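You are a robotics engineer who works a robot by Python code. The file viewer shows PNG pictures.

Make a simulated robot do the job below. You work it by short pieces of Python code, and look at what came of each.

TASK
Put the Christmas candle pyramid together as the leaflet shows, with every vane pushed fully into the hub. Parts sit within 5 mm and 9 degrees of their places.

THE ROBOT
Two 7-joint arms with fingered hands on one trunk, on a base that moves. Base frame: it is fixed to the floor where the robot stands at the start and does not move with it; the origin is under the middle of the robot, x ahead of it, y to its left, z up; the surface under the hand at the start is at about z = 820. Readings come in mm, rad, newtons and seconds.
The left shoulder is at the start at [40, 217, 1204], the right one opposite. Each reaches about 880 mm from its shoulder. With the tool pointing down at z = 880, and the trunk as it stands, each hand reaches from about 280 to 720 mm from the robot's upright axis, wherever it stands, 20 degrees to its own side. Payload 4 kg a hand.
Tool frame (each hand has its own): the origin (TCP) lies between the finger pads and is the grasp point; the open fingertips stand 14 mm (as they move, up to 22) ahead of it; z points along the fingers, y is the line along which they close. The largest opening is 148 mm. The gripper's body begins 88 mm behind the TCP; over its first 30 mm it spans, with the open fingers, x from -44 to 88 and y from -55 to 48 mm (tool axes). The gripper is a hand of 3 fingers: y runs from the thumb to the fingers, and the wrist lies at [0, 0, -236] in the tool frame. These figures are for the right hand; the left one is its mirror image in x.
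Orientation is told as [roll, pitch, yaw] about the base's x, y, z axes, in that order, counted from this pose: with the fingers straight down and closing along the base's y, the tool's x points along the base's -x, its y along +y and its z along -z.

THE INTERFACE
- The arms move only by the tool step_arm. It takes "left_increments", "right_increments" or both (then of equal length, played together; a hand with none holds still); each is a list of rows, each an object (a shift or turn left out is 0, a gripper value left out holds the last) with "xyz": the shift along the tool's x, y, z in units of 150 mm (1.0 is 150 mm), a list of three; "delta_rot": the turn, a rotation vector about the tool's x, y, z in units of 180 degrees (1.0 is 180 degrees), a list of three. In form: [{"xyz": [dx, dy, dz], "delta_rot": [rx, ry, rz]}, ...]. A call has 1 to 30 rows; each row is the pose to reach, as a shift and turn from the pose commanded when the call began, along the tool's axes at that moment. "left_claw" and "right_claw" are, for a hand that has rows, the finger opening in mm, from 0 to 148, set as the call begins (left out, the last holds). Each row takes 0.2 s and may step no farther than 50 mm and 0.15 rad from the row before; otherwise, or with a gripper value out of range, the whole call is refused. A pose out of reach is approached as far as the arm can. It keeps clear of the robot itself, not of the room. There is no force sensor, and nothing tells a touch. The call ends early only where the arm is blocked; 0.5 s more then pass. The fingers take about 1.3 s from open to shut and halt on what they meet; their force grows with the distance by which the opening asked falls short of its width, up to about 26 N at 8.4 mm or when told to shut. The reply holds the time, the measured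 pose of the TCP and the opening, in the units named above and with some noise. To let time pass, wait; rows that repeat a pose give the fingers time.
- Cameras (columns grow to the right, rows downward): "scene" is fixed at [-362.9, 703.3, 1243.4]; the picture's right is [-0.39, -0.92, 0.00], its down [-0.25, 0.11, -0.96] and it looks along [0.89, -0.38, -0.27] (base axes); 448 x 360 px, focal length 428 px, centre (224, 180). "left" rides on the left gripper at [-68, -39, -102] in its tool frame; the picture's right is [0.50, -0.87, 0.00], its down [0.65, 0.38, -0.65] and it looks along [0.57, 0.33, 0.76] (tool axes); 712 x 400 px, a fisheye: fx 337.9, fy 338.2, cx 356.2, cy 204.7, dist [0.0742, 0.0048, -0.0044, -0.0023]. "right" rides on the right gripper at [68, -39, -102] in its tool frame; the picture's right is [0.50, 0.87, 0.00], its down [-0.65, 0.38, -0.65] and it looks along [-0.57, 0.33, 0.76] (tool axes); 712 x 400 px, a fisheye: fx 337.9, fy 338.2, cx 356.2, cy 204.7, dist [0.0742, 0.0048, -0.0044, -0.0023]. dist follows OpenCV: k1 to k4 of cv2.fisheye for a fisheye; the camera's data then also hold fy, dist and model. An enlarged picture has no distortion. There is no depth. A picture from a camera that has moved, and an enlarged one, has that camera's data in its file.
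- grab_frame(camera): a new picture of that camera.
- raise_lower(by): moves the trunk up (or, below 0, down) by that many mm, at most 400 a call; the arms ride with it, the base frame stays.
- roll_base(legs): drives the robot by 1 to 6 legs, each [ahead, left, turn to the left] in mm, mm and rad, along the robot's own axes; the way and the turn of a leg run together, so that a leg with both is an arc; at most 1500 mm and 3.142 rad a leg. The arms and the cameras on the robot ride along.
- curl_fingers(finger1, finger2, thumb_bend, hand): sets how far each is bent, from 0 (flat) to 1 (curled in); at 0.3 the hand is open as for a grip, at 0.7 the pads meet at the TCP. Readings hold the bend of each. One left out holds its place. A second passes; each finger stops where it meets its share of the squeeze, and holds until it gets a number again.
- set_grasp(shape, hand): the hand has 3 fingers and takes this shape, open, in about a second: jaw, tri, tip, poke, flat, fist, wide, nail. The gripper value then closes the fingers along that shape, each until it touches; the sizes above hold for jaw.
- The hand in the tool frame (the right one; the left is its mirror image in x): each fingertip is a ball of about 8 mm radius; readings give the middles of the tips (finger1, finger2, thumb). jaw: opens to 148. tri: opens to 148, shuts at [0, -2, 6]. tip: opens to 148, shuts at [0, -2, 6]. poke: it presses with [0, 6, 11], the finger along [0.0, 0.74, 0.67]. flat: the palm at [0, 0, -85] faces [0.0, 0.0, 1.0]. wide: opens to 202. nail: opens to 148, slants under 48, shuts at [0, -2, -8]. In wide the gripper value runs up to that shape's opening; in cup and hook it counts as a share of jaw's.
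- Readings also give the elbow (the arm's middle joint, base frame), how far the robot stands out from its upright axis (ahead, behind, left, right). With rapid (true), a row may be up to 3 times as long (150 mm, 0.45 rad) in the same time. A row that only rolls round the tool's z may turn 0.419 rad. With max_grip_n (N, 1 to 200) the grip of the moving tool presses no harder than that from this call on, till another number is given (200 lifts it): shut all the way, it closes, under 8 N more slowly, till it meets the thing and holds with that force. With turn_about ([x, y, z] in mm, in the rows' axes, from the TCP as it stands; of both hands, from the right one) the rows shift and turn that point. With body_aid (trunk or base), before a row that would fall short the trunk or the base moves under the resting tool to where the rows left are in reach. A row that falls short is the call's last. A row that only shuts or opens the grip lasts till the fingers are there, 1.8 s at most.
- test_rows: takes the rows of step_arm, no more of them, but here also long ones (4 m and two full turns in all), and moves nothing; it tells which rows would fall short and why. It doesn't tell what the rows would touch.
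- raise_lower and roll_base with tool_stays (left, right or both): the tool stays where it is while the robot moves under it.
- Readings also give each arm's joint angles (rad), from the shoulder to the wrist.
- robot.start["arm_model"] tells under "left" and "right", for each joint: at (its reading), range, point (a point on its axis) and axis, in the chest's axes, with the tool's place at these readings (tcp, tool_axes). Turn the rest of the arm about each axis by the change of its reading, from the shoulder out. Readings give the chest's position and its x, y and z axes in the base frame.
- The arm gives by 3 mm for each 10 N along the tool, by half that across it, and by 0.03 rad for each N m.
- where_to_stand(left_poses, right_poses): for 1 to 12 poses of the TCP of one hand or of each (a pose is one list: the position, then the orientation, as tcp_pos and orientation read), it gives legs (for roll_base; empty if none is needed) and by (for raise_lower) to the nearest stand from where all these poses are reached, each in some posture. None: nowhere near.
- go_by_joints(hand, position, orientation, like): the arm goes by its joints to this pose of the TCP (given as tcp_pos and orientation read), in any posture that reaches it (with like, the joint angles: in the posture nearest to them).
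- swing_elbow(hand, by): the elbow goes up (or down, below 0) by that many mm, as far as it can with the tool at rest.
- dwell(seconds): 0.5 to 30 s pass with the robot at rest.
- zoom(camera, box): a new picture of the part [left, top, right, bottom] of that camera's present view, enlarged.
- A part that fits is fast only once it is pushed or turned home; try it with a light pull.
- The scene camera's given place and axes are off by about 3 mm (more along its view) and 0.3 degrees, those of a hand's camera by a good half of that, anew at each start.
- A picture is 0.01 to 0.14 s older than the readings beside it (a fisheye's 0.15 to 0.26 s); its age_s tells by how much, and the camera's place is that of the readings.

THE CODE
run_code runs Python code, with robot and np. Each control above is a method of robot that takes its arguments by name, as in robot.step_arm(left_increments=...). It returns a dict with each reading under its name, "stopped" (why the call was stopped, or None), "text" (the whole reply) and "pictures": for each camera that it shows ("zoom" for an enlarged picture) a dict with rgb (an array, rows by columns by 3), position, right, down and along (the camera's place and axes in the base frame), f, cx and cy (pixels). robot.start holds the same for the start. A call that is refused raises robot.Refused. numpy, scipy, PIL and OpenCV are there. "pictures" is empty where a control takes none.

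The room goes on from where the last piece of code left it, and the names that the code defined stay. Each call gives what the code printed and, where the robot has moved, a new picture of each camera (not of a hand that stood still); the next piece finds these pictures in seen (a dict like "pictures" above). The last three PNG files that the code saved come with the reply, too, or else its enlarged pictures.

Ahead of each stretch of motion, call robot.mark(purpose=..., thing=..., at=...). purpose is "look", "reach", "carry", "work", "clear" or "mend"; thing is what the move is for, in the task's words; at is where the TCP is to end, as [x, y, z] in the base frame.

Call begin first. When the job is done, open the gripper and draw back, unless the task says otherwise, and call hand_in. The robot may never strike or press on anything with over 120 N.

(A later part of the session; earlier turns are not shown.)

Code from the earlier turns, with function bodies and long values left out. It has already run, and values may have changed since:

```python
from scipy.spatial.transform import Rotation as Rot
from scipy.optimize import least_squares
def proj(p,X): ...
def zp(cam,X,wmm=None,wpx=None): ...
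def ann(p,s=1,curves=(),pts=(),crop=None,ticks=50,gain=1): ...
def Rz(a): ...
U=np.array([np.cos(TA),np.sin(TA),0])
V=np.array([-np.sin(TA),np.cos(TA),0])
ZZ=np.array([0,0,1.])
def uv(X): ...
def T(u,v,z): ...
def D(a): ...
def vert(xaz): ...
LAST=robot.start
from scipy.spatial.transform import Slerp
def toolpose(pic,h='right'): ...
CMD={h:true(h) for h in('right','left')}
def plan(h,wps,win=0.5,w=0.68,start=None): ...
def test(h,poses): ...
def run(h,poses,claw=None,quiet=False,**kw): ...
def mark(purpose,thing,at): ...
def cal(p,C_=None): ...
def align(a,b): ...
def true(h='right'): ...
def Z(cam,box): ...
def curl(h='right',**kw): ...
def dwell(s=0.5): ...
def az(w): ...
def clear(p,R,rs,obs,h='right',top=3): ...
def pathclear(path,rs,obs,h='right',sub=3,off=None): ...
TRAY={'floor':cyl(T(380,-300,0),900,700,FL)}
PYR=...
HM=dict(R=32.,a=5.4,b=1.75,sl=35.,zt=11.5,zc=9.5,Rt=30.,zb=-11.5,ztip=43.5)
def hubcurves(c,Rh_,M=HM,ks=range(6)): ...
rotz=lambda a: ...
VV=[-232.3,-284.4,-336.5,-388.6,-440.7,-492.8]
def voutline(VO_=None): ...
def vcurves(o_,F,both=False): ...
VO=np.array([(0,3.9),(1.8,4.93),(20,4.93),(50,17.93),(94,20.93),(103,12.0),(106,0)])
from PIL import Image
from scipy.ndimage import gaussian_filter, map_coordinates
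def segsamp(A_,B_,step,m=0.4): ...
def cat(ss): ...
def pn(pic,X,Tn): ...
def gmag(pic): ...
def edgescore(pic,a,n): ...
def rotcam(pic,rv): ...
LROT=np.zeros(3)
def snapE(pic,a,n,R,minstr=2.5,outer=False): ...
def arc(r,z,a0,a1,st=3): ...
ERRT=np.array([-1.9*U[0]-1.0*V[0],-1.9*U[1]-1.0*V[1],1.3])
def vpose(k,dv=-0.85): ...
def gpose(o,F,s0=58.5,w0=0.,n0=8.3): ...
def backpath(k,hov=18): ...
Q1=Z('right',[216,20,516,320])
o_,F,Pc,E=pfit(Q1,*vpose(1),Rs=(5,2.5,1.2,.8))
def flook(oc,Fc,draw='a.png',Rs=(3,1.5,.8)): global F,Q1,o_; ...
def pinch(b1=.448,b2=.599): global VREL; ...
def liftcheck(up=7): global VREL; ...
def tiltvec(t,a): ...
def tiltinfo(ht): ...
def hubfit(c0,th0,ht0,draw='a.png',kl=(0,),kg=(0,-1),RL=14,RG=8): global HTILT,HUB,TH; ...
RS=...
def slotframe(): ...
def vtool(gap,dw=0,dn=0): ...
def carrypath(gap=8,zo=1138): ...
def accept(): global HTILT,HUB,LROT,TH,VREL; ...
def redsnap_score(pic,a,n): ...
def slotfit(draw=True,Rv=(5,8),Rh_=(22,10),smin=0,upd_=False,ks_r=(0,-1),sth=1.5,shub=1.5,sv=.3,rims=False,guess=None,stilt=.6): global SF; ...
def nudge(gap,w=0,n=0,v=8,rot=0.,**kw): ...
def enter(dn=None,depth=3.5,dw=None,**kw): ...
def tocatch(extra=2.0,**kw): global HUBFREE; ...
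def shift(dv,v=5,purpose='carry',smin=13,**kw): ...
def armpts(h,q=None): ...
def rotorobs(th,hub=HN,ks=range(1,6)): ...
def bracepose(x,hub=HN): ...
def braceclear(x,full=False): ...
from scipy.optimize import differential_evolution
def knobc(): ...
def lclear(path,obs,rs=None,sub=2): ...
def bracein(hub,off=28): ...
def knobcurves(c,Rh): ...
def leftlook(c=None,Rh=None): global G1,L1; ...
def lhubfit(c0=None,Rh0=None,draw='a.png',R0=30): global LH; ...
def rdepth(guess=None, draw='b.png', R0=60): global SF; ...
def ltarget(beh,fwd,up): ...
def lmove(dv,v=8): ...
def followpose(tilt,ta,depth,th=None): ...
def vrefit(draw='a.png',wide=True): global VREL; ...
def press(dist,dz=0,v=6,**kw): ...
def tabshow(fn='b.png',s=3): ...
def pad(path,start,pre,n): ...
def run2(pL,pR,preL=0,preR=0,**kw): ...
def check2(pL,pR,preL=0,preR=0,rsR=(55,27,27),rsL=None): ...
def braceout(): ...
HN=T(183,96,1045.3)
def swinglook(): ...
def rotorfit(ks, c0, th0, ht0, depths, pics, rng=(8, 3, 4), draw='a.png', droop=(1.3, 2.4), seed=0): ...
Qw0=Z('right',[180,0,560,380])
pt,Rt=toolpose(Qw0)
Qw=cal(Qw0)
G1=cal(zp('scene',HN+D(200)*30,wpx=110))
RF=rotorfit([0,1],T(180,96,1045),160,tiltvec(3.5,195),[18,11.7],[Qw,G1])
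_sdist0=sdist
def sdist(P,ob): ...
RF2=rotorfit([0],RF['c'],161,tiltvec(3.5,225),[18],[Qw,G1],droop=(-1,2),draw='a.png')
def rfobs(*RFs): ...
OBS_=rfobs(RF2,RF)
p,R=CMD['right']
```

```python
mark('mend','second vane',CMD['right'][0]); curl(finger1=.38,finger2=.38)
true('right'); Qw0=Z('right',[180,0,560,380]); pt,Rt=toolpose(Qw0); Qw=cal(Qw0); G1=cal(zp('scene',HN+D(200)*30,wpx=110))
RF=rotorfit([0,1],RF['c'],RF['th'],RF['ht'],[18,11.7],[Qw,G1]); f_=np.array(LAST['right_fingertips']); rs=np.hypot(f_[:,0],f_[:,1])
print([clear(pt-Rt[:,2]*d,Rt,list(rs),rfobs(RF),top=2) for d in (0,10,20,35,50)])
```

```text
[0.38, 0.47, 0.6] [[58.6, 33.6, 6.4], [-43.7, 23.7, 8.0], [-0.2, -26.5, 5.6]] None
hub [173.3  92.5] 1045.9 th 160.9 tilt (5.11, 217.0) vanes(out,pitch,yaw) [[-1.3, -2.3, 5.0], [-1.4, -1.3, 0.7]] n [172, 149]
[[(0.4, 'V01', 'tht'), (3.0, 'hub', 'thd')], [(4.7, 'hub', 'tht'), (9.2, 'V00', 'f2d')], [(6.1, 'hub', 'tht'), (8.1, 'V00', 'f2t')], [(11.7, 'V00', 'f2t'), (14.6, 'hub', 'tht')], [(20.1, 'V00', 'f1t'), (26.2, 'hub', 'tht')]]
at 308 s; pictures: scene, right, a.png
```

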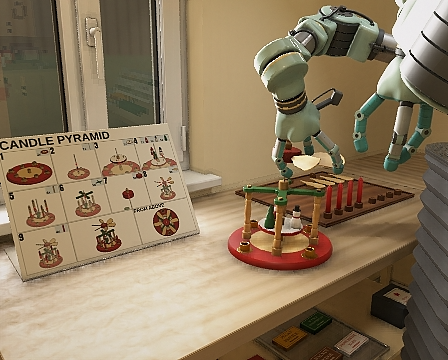

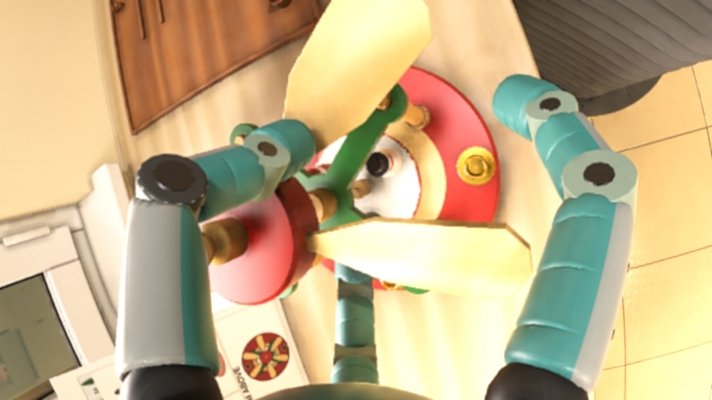

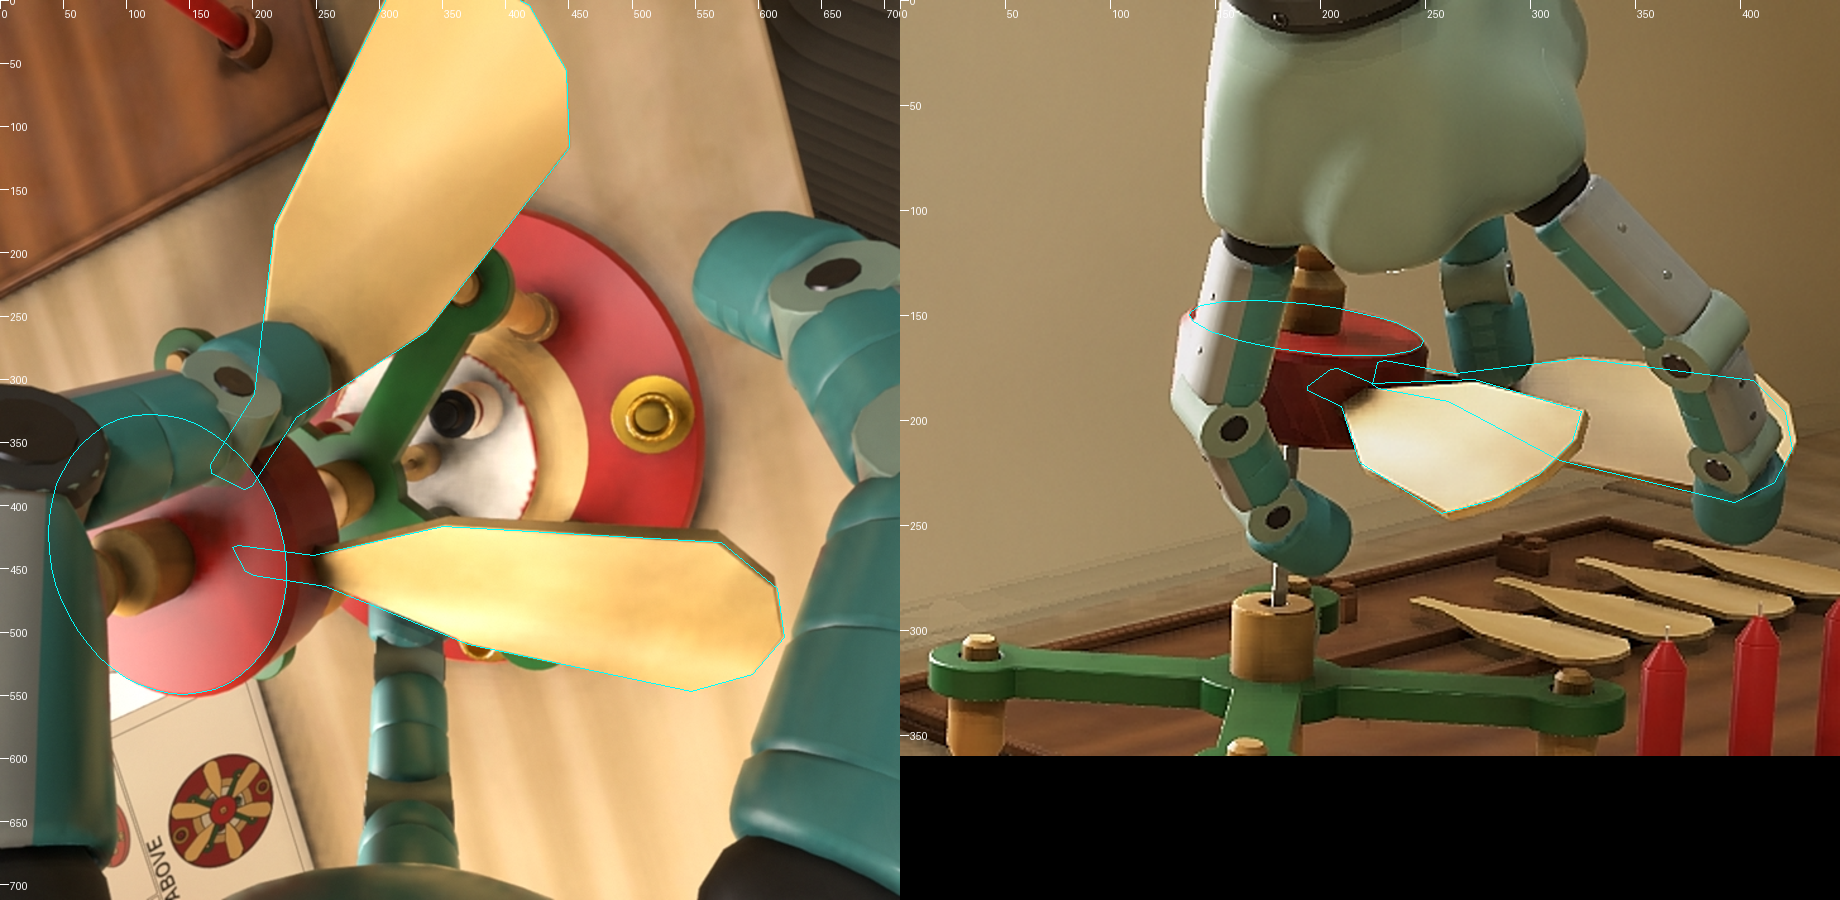

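```python
p,R=CMD['right']; Rv=align(R[:,2],-ZZ)@R; s1=Slerp([0,1],Rot.from_matrix([R,Rv]))
path=plan('right',[(p-R[:,2]*25+D(160)*4,R,45),(p-R[:,2]*55+D(160)*6+ZZ*25,s1(.25).as_matrix(),110)],win=0.4)
print(pathclear(path,[68,55,26.5],rfobs(RF)),pathclear(path,[68,68,26.5],rfobs(RF)))
mark('mend','second vane',path[-1][0]); run('right',path); print(LAST['right_fingertips'])
def rotorlook(ks,depths,c0,th0,ht0,right=False,**kw):
    global RF
    true('left'); pics=[rotcam(cal(zp('left',c0+D(190)*30,wpx=170)),LROT),cal(zp('scene',c0+D(200)*20,wpx=120))]
    if right: true('right'); pics[0]=cal(zp('right',c0+D(190)*40,wpx=330))
    RF=rotorfit(ks,c0,th0,ht0,depths,pics,**kw)
rotorlook([0,1],[18,11.7],T(177,94,1045.5),161,RF['ht'],right=True,droop=(.5,1))
```

```text
[(1.5, 'V01', 'tht', 0), (3.6, 'hub', 'thd', 0), (11.0, 'V00', 'f2t', 3), (18.3, 'knob', 'thm', 0)] [(1.5, 'V01', 'tht', 0), (3.6, 'hub', 'thd', 0), (15.5, 'V00', 'f1m', 0), (18.3, 'knob', 'thm', 0)]
t=309.9 right uv=[102.96 116.01] z=1112.3 err=[-0.74 -2.36  2.06] rot=[-0.01 -0.05 -0.19] w=68.0 bend=[0.38, 0.38, 0.6] q=[2.033, 0.065, -1.883, 1.36, -1.915, 2.396, 1.988] elbow=[153. -53.],1353.3 chest=1197.0 stopped=None
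[[58.6, 33.6, 6.4], [-58.2, 33.2, 6.4], [-0.2, -26.5, 5.6]]
hub [174.4  90.2] 1044.7 th 159.3 tilt (5.18, 218.0) vanes(out,pitch,yaw) [[0.4, -0.8, 4.6], [-1.1, -0.7, 0.1]] n [179, 205]
at 310 s; pictures: scene, right, a.png
```

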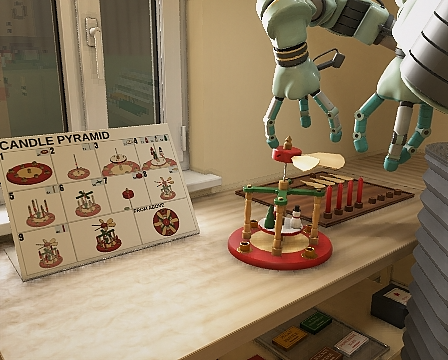

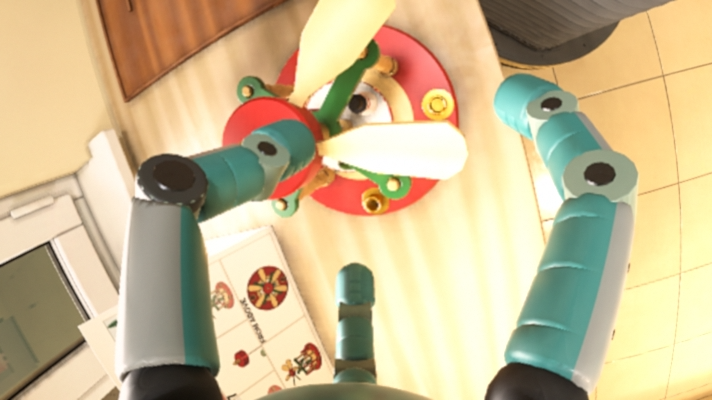

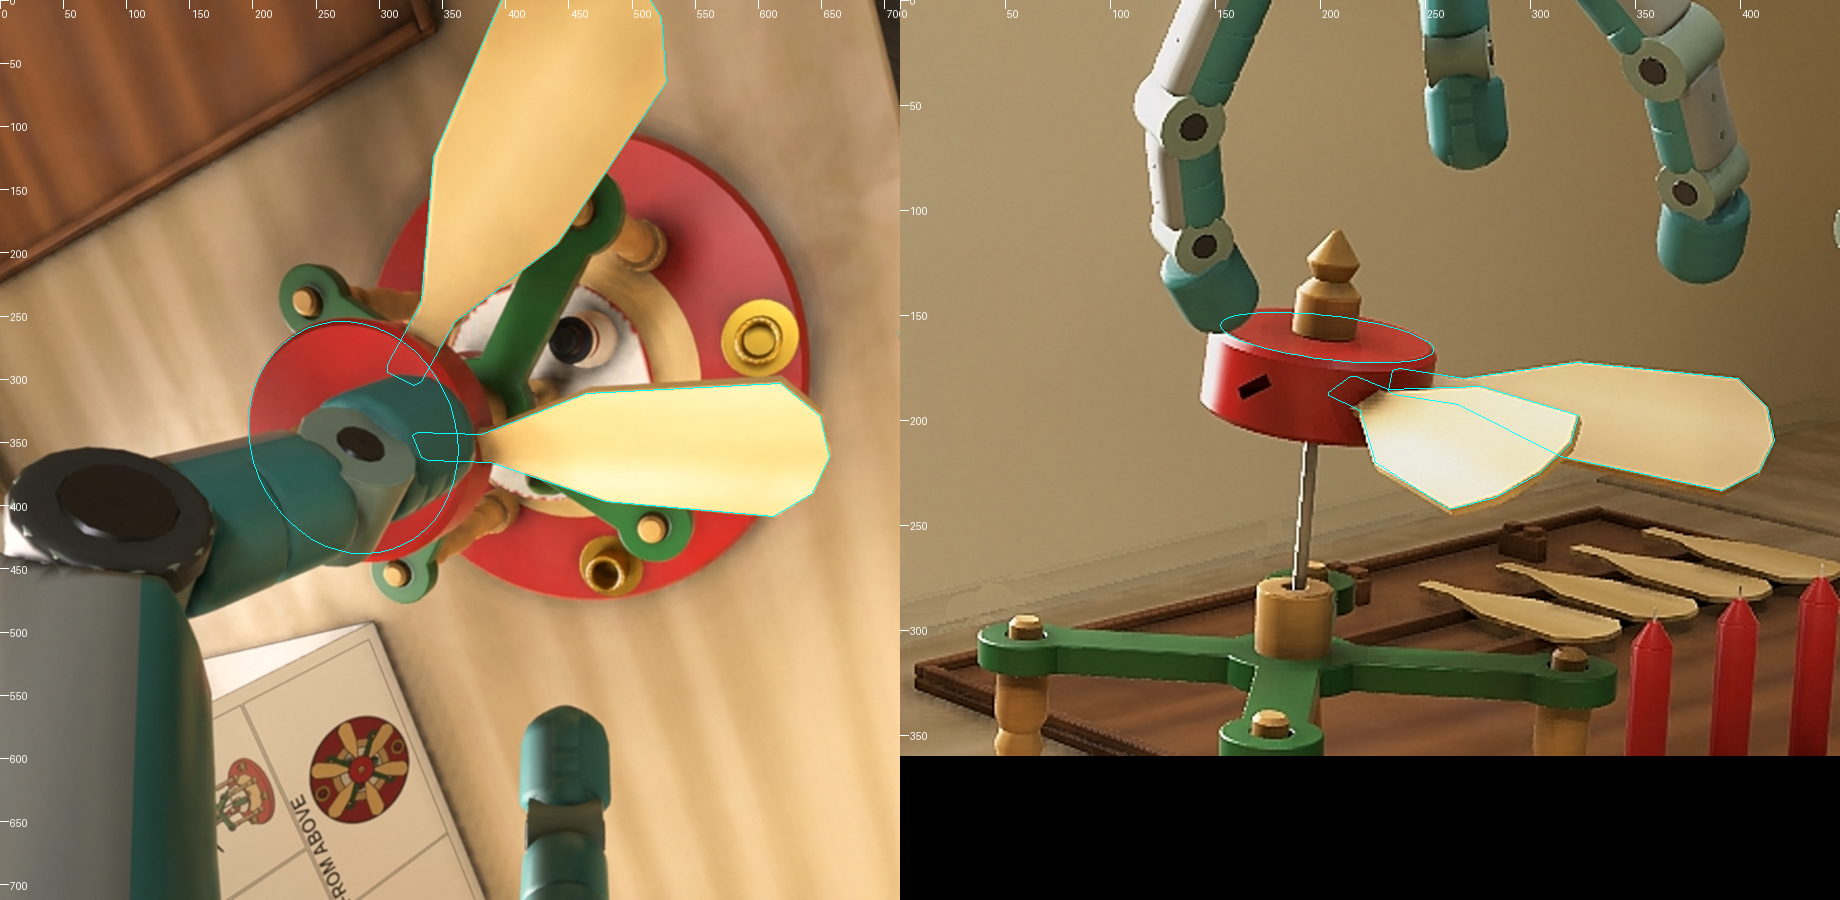

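```python
def rotated(RF,a):
    c=RF['c']; M=Rz(a); return {**RF,'Rh':M@RF['Rh'],'vs':[(c+M@(o-c),M@F) for o,F in RF['vs']]}
o,F=RF['vs'][0]; edge=o+F@[86,-20.5,0]; c=RF['c']; print('edge',uv(edge),edge[2],'az',az(edge-c))
Rg=vert(210); TIPT=np.array([0,-26.5,6.]); E_=-1.4*U-1.5*V+1.8*ZZ
contact=edge+D(az(F[:,0])-90+4)*9.5; a0=az(contact-c); r0=np.linalg.norm((contact-c)[:2]); zt=edge[2]-7
tip=lambda a,z=zt: np.r_[(c+D(a)*r0)[:2],z]-Rg@TIPT-E_
p,R=CMD['right']; turn=29.5
path=plan('right',[(tip(a0-8,1085),Rg,110),(tip(a0-8,zt+12),Rg,110),(tip(a0-6),Rg,60)]+[(tip(a0+turn*f),Rg,45 if f<1 else 25) for f in (0,.25,.5,.8,1)],win=0.3)
print(a0,r0,zt); test('right',path); i0=[i for i,(q_,_) in enumerate(path) if q_[2]<tip(a0)[2]+1][0]
print(pathclear(path[:i0],[68,68,26.5],{**rfobs(RF),**{k:v for k,v in PYR.items() if k[0]!='v' and k not in('hub','knob')}}))
print(clear(path[-1][0]+E_,Rg,[68,68,26.5],rfobs(rotated(RF,turn)),top=3)); check2([CMD['left']],path,rsR=(68,68,26.5))
```

```text
edge [ 84.8  138.78] 1032.205799538894 az 151.50438251620832
146.468083721888 104.71732722755914 1025.205799538894
17 rows: every row is in reach
right fingertips at the last pose, as now bent (base frame): [[255.0, 189.0, 1025.0], [338.0, 270.0, 1025.0], [338.0, 188.0, 1025.0]]
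[(4.0, 'V00', 'thd', 7), (42.9, 'hub', 'thm', 7), (45.2, 'knob', 'tht', 0), (57.2, 'ten2', 'tht', 7), (61.5, 'xarm130', 'tht', 7)]
[(-5.9, 'V00', 'thd'), (51.2, 'hub', 'thm'), (71.1, 'V01', 'thm')]
hands (44.2, 12, 'f2t', 'f1m') arm (99.1, 14) 17 rows every row is in reach
left fingertips at the last pose, as now bent (base frame): [[148.0, 179.0, 1094.0], [198.0, 208.0, 1103.0], [126.0, 215.0, 1091.0]]
right fingertips at the last pose, as now ben
at 310 s; pictures: scene
```

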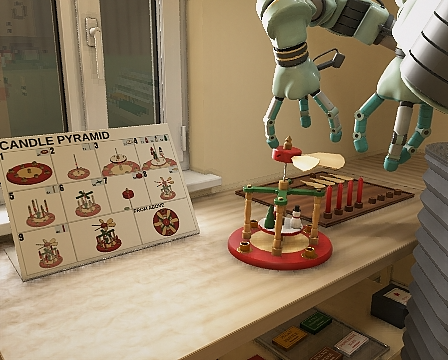

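```python
zt=edge[2]-4; turn=27
tip=lambda a,z=None: np.r_[(c+D(a)*r0)[:2],zt if z is None else z]-Rg@TIPT-E_
path=plan('right',[(tip(a0-9,1085),Rg,110),(tip(a0-9,zt+12),Rg,110),(tip(a0-6),Rg,60)]+[(tip(a0+turn*f),Rg,45 if f<1 else 25) for f in (0,.25,.5,.8,1)],win=0.3)
mark('mend','turn the hub to the next slot',path[-1][0]); run('right',path)
rotorlook([0,1],[18,11.7],T(176,90,1045),188,tiltvec(5,235),right=True,droop=(.5,1),rng=(8,3,6))
```

```text
t=313.7 right uv=[ 56.81 124.46] z=1033.7 err=[-1.11 -2.41  1.25] rot=[-0.14 -0.07  0.03] w=68.0 bend=[0.38, 0.38, 0.6] q=[1.688, 0.295, -1.482, 1.857, -2.115, 2.037, 2.731] elbow=[229. -95.],1246.7 chest=1198.7 stopped=None
hub [171.1  90. ] 1045.2 th 186.2 tilt (6.44, 224.0) vanes(out,pitch,yaw) [[-0.3, -2.2, 4.3], [-0.4, 0.4, 1.5]] n [116, 158]
at 314 s; pictures: scene, right, a.png
```

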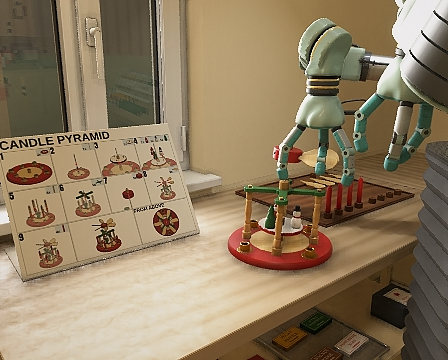

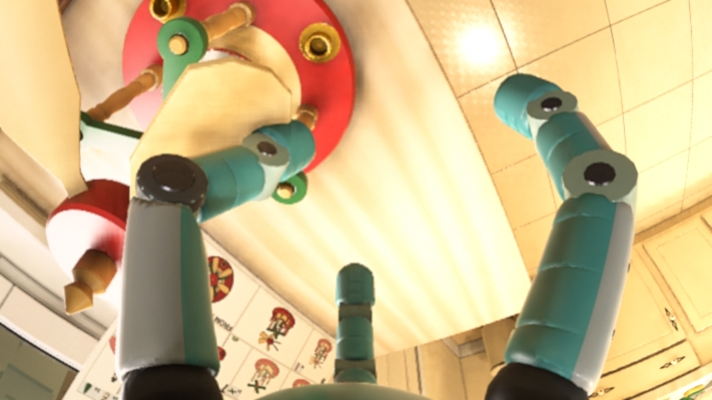

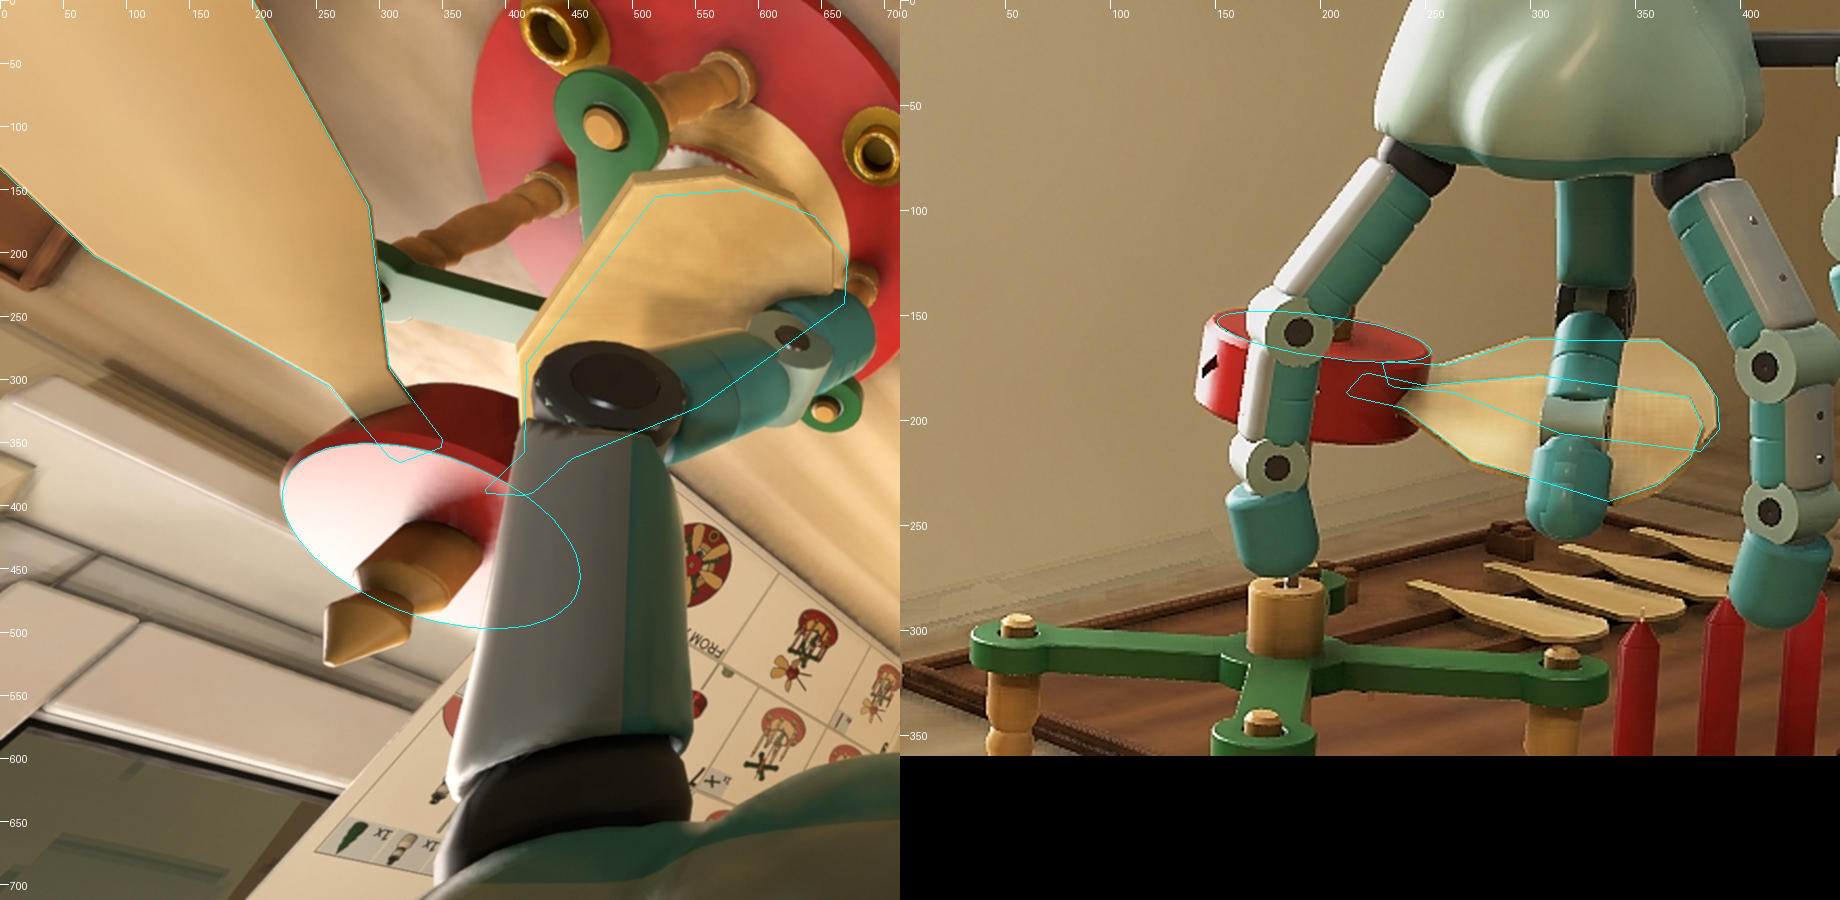

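```python
THING='third vane'; p,R=CMD['right']; pg,Rg=gpose(*vpose(2)); pg=pg-ERRT
path=plan('right',[(p+D(100)*7,R,40),(p+D(100)*12+ZZ*50,R,150),(T(100,105,1135),R,200),(T(215,20,1140),R,220),(T(335,-150,1075),Rg,230),(pg+ZZ*75-U*8+V*10,Rg,230),(pg+ZZ*18,Rg,120)],win=0.5)
r=test('right',path); cl=pathclear(path[2:],[68,68,26.5],{**rfobs(RF),**{k:v for k,v in TRAY.items() if 'cand' in k}}); print(cl)
if 'every row' in r['text'] and cl[0][0]>4:
    mark('reach',THING,path[-1][0]); run('right',path); curl(finger1=.422,finger2=.578,thumb_bend=.578)
    flook(*vpose(2),Rs=(5,2.5,1.2,.8))
```

```text
24 rows: every row is in reach
right fingertips at the last pose, as now bent (base frame): [[758.0, -155.0, 853.0], [841.0, -74.0, 853.0], [841.0, -157.0, 853.0]]
[(2.2, 'V00', 'tht', 0), (43.3, 'knob', 'tht', 4), (51.1, 'hub', 'thm', 0), (70.1, 'V01', 'f1t', 7), (103.4, 'cand2', 'f1t', 15)]
at 314 s; pictures: scene
```

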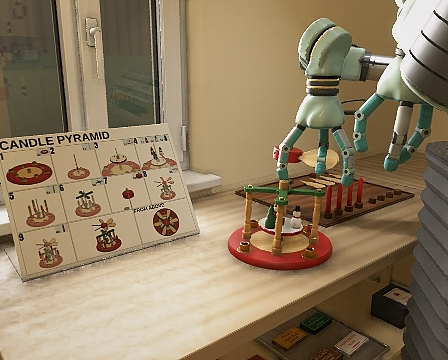

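```python
mark('reach',THING,path[-1][0]); run('right',path); curl(finger1=.422,finger2=.578,thumb_bend=.578)
flook(*vpose(2),Rs=(5,2.5,1.2,.8))
```

```text
t=319.8 right uv=[ 459.6  -337.03] z=859.1 err=[-1.09 -0.98  0.65] rot=[ 0.09  0.07 -0.04] w=68.0 bend=[0.38, 0.38, 0.6] q=[1.506, 1.428, -1.847, 1.347, -1.923, 1.464, 1.328] elbow=[ 235. -489.],1183.2 chest=1199.1 stopped=None
[0.42, 0.5, 0.57] [[51.7, 30.0, 6.4], [-38.2, 22.2, 5.3], [-0.2, -31.4, 5.8]] None
planar n 153 med 0.034 x [ 0.8  -0.18 -1.04  0.31]
tool in vane [58.76 -0.36 25.93] tips [array([118.5,  -0.8,  19.6]), array([ 36.6, -38.6,  20.6]), array([43.1, 26.8, 20.1])] gaps [4.6, 16.3, 2.9] r [59.8 44.2 31.4]
at 321 s; pictures: scene, right, a.png
```

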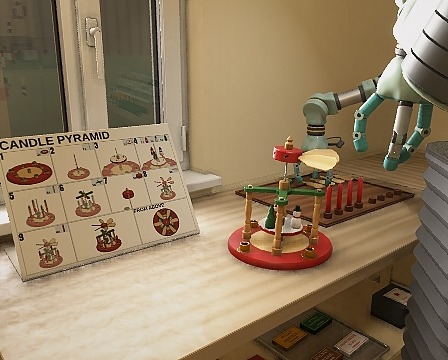

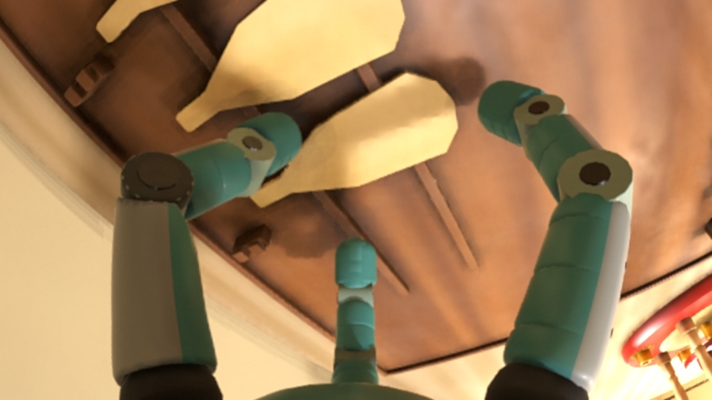

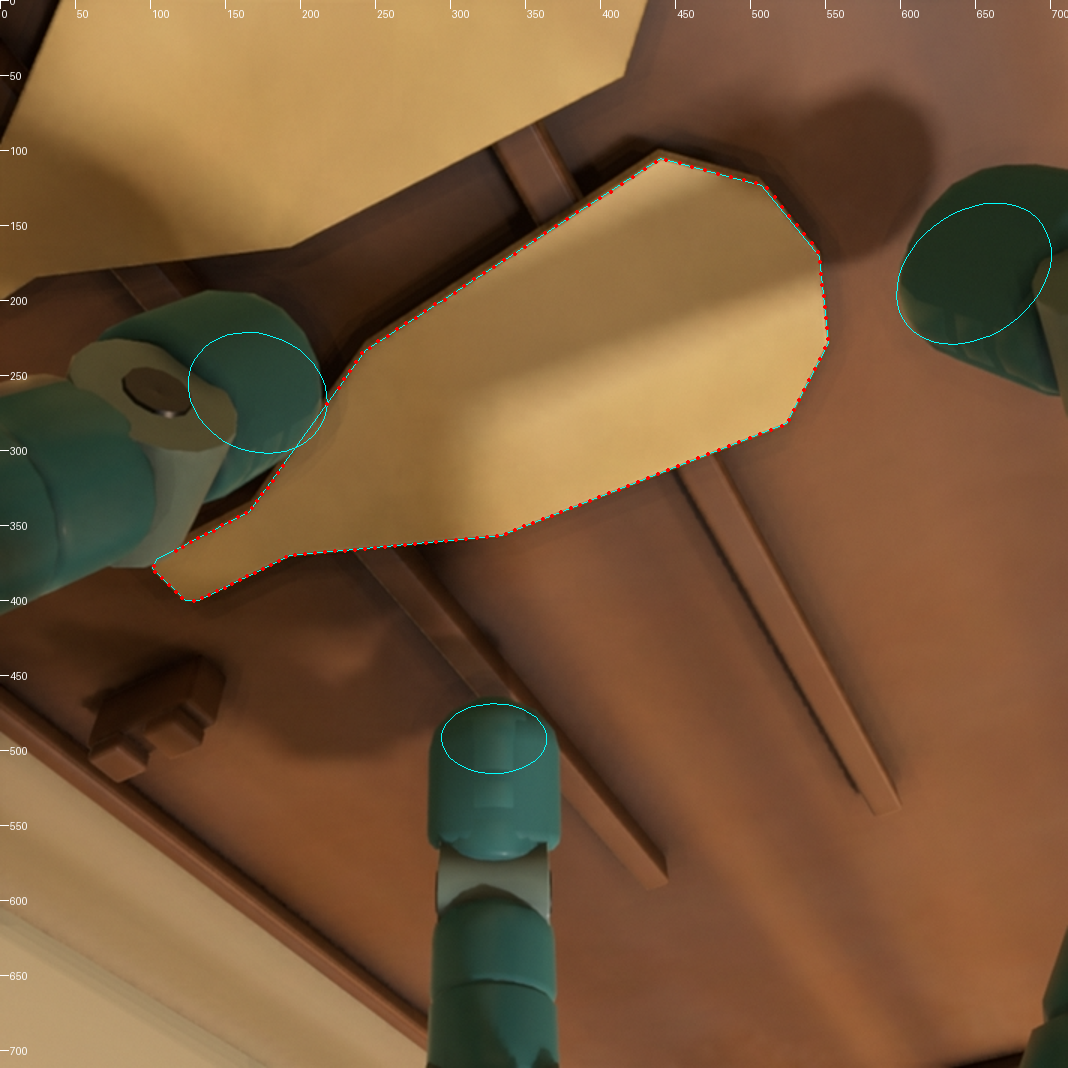

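```python
import inspect
true('left'); true('right')
Lz=cal(zp('left',T(171,90,1045),wpx=260)); Sz=cal(zp('scene',T(171,90,980),wpx=200))
ann(Lz,1.3).save('a.png'); ann(Sz,1.3).save('b.png')
r=robot.grab_frame(camera='right'); Image.fromarray(r['pictures']['right']['rgb']).resize((1424,800)).save('c.png')
print(LAST['right_bend'],LAST['right_fingertips'],LAST['left_bend'])
print(VV, voutline())
```

```text
[0.42, 0.5, 0.57] [[51.7, 30.0, 6.4], [-38.2, 22.2, 5.3], [-0.2, -31.4, 5.8]] [0.67, 0.47, 0.56]
[-232.3, -284.4, -336.5, -388.6, -440.7, -492.8] [[  0.     3.9 ]
 [  1.8    4.93]
 [ 20.     4.93]
 [ 50.    17.93]
 [ 94.    20.93]
 [103.    12.  ]
 [106.     0.  ]
 [103.   -12.  ]
 [ 94.   -20.93]
 [ 50.   -17.93]
 [ 20.    -4.93]
 [  1.8   -4.93]
 [  0.    -3.9 ]]
at 321 s; pictures: a.png, b.png, c.png
```

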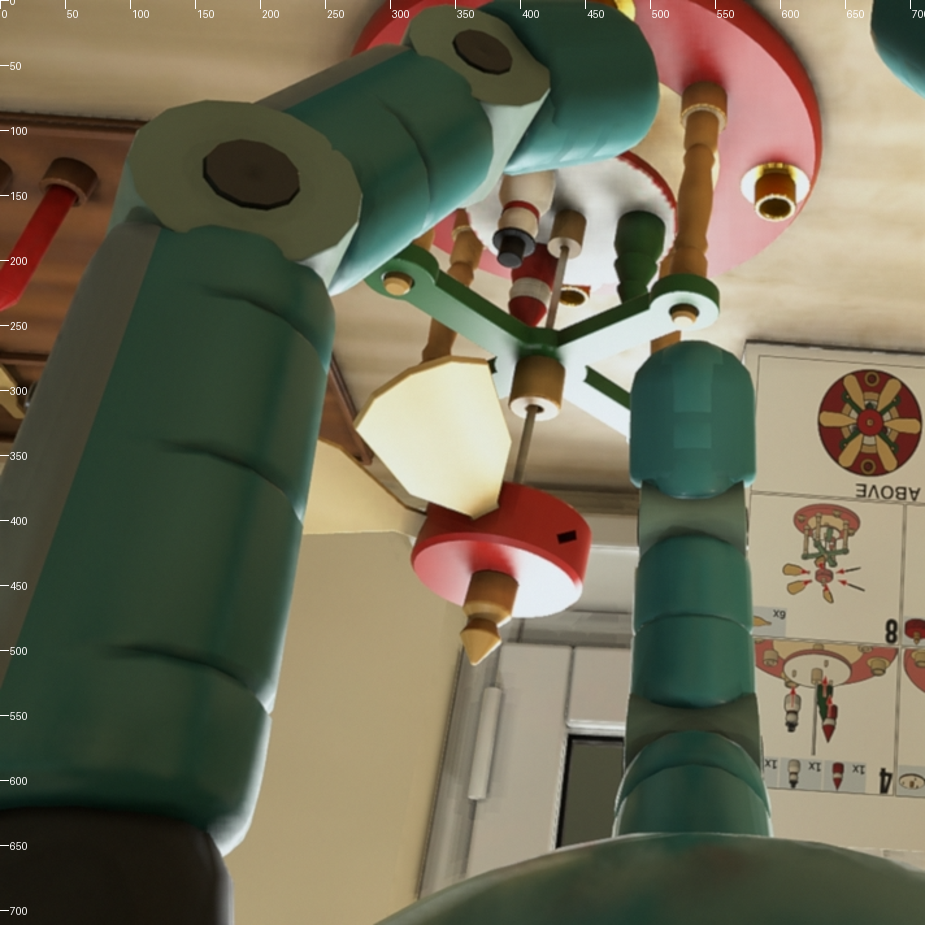

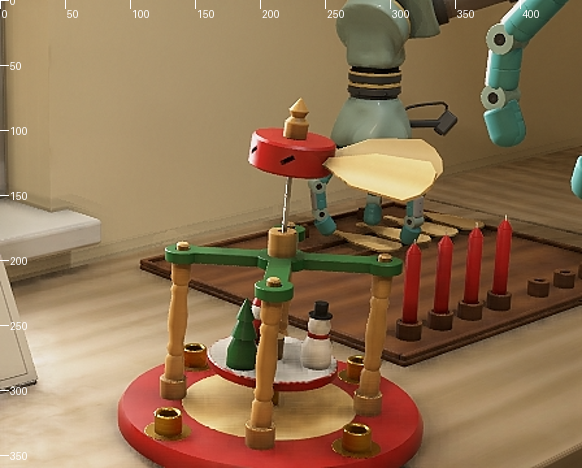

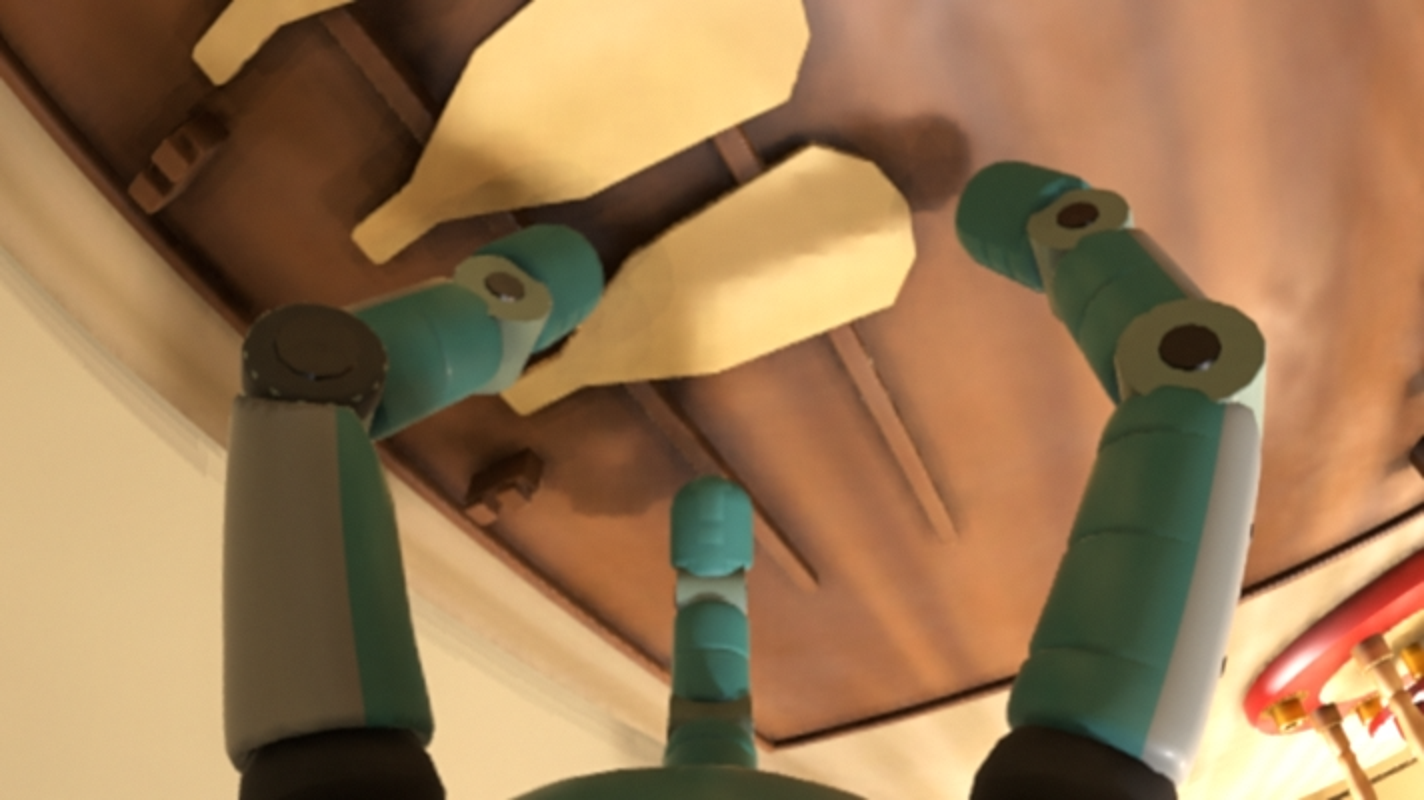

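```python
flook(o_,F)
print(LAST['right_bend'],LAST['right_fingertips'],LAST['time'])
```

```text
planar n 153 med 0.035 x [ 0.   -0.01  0.01  0.31]
tool in vane [58.76 -0.36 25.92] tips [array([118.5,  -0.8,  19.6]), array([ 36.6, -38.6,  20.6]), array([43.1, 26.8, 20.1])] gaps [4.6, 16.3, 2.9] r [59.8 44.2 31.4]
[0.42, 0.5, 0.57] [[51.7, 30.0, 6.4], [-38.2, 22.2, 5.3], [-0.2, -31.4, 5.8]] 321.1
at 321 s; pictures: a.png
```

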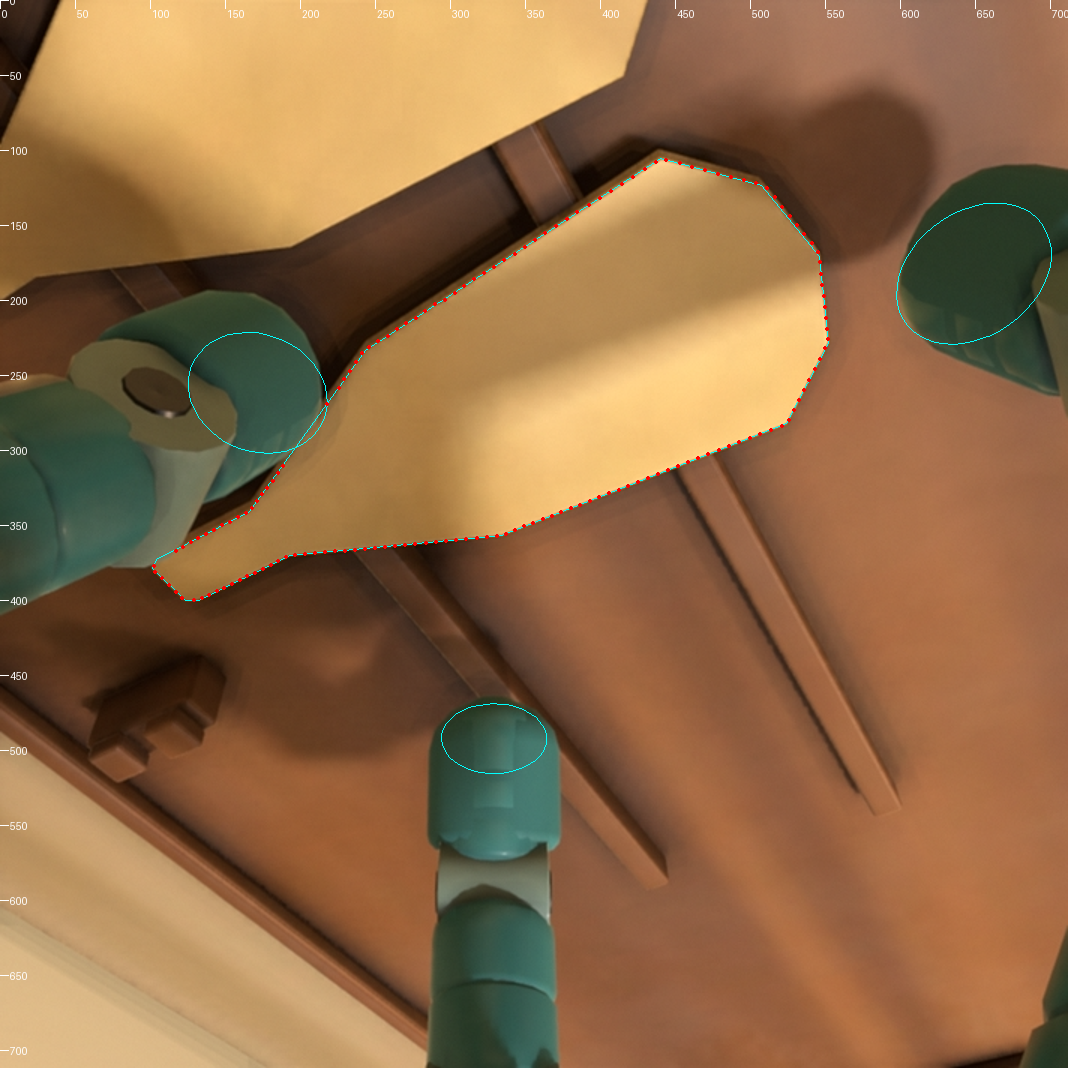

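```python
r=robot.grab_frame(camera='right'); print(r['text'][:600]); print([k for k in r.keys()])
print(list(PYR.keys())); print(list(TRAY.keys()))
```

```text
taken
['stopped', 'text', 'taken', 'pictures']
['shaft', 'boss', 'plate', 'santa', 'snow', 'tree', 'treetip', 'tree2', 'w0', 'b0', 'w1', 'b1', 'w2', 'b2', 'w3', 'b3', 'post2', 'ten2', 'post1', 'ten1', 'post3', 'ten3', 'post0', 'ten0', 'xboss', 'xarm40', 'xarm130', 'hub', 'knob', 'v0_-17', 'v0_-8', 'v0_0', 'v0_8', 'v0_17']
['floor', 'cand0', 'wick0', 'ccup0', 'pcup0', 'cand1', 'wick1', 'ccup1', 'pcup1', 'cand2', 'wick2', 'ccup2', 'pcup2', 'cand3', 'wick3', 'ccup3', 'pcup3']
at 321 s; pictures: none, as the robot has not moved
```

```python
def godown(o,F,pic,s0=58.7,w0=-0.5,n0=8.4,v=22,**kw):
    pt,Rt=toolpose(pic); pg,Rg=gpose(o,F,s0,w0,n0); p,R=CMD['right']; dR=Rg@Rt.T; pn_=p+pg-pt; Rn_=dR@R
    mark('reach',THING,pn_); wp=pn_.copy(); wp[2]=(p[2]*2+pn_[2])/3
    run('right',plan('right',[(wp,Rn_,v),(pn_,Rn_,v)],win=0.3),**kw)
godown(o_,F,Q1,max_grip_n=5)
flook(o_,F)
```

```text
t=322.8 right uv=[ 458.65 -336.33] z=841.1 err=[-2.21 -0.68  0.18] rot=[ 0.12  0.19 -0.34] w=66.5 bend=[0.42, 0.57, 0.57] q=[1.457, 1.41, -1.85, 1.326, -1.888, 1.4, 1.344] elbow=[ 237. -482.],1183.1 chest=1199.1 stopped=None
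planar n 163 med 0.03 x [-1.69  0.99  0.22  0.28]
tool in vane [58.55 -0.62  8.82] tips [array([118.3,  -1. ,   2.6]), array([ 42. , -28.3,   2.4]), array([42.8, 26.5,  2.9])] gaps [4.4, 4.7, 2.8] r [59.8 32.2 31.4]
at 323 s; pictures: scene, right, a.png
```

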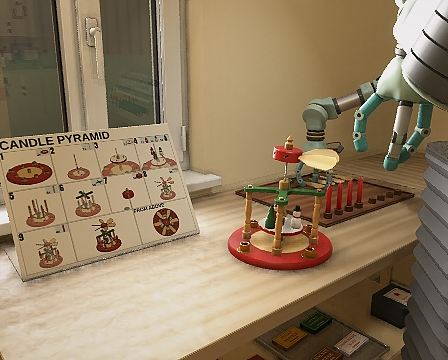

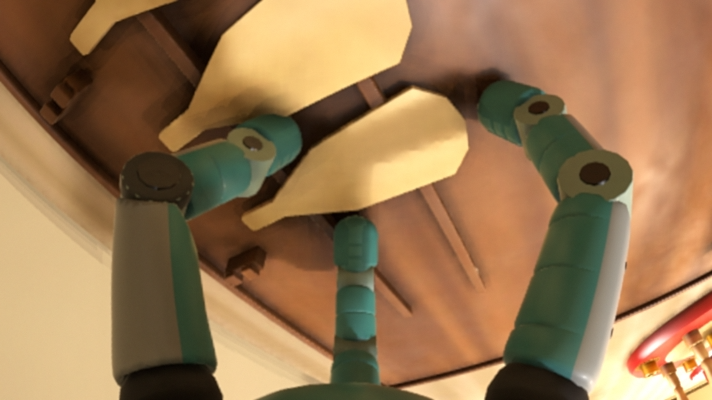

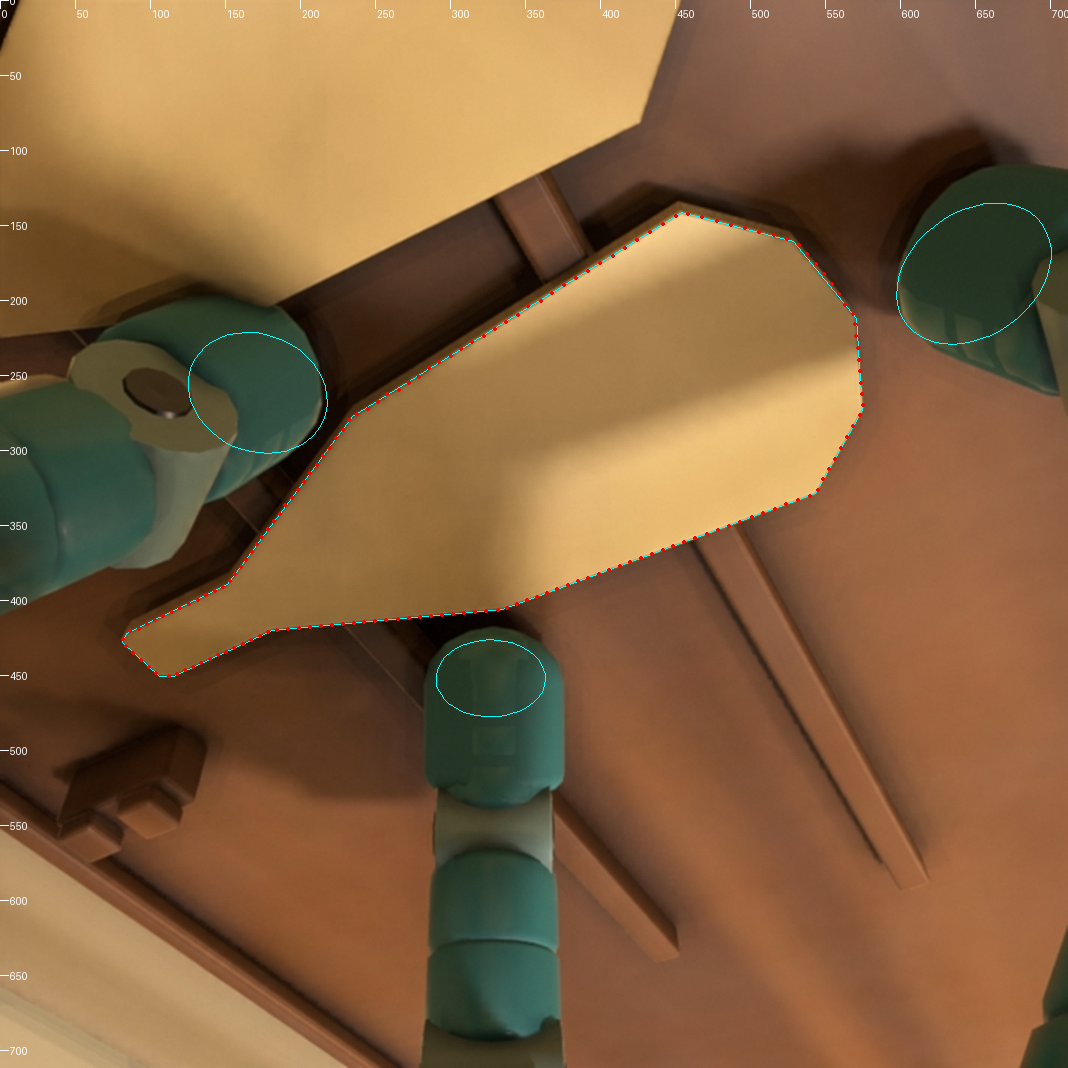

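```python
mark('reach',THING,CMD['right'][0])
curl('right',finger1=.459,finger2=.609,thumb_bend=.606); dwell(0.8)
flook(o_,F)
```

```text
[0.45, 0.6, 0.6] [[47.1, 27.0, 6.3], [-23.4, 12.5, 5.4], [-0.4, -26.4, 6.3]] None
324.9 [0.45, 0.6, 0.6] [[47.1, 27.0, 6.3], [-22.3, 13.5, 5.6], [0.0, -26.8, 5.8]]
planar n 139 med 0.04 x [-0.73  1.54  0.94  2.85]
tool in vane [58.27  0.79  7.98] tips [array([112.5,  -1.7,   1.8]), array([ 44.6, -21.4,   2.4]), array([46. , 24.6,  2.1])] gaps [-1.3, -2.7, -0.3] r [54.3 26.1 26.8]
at 325 s; pictures: scene, right, a.png
```

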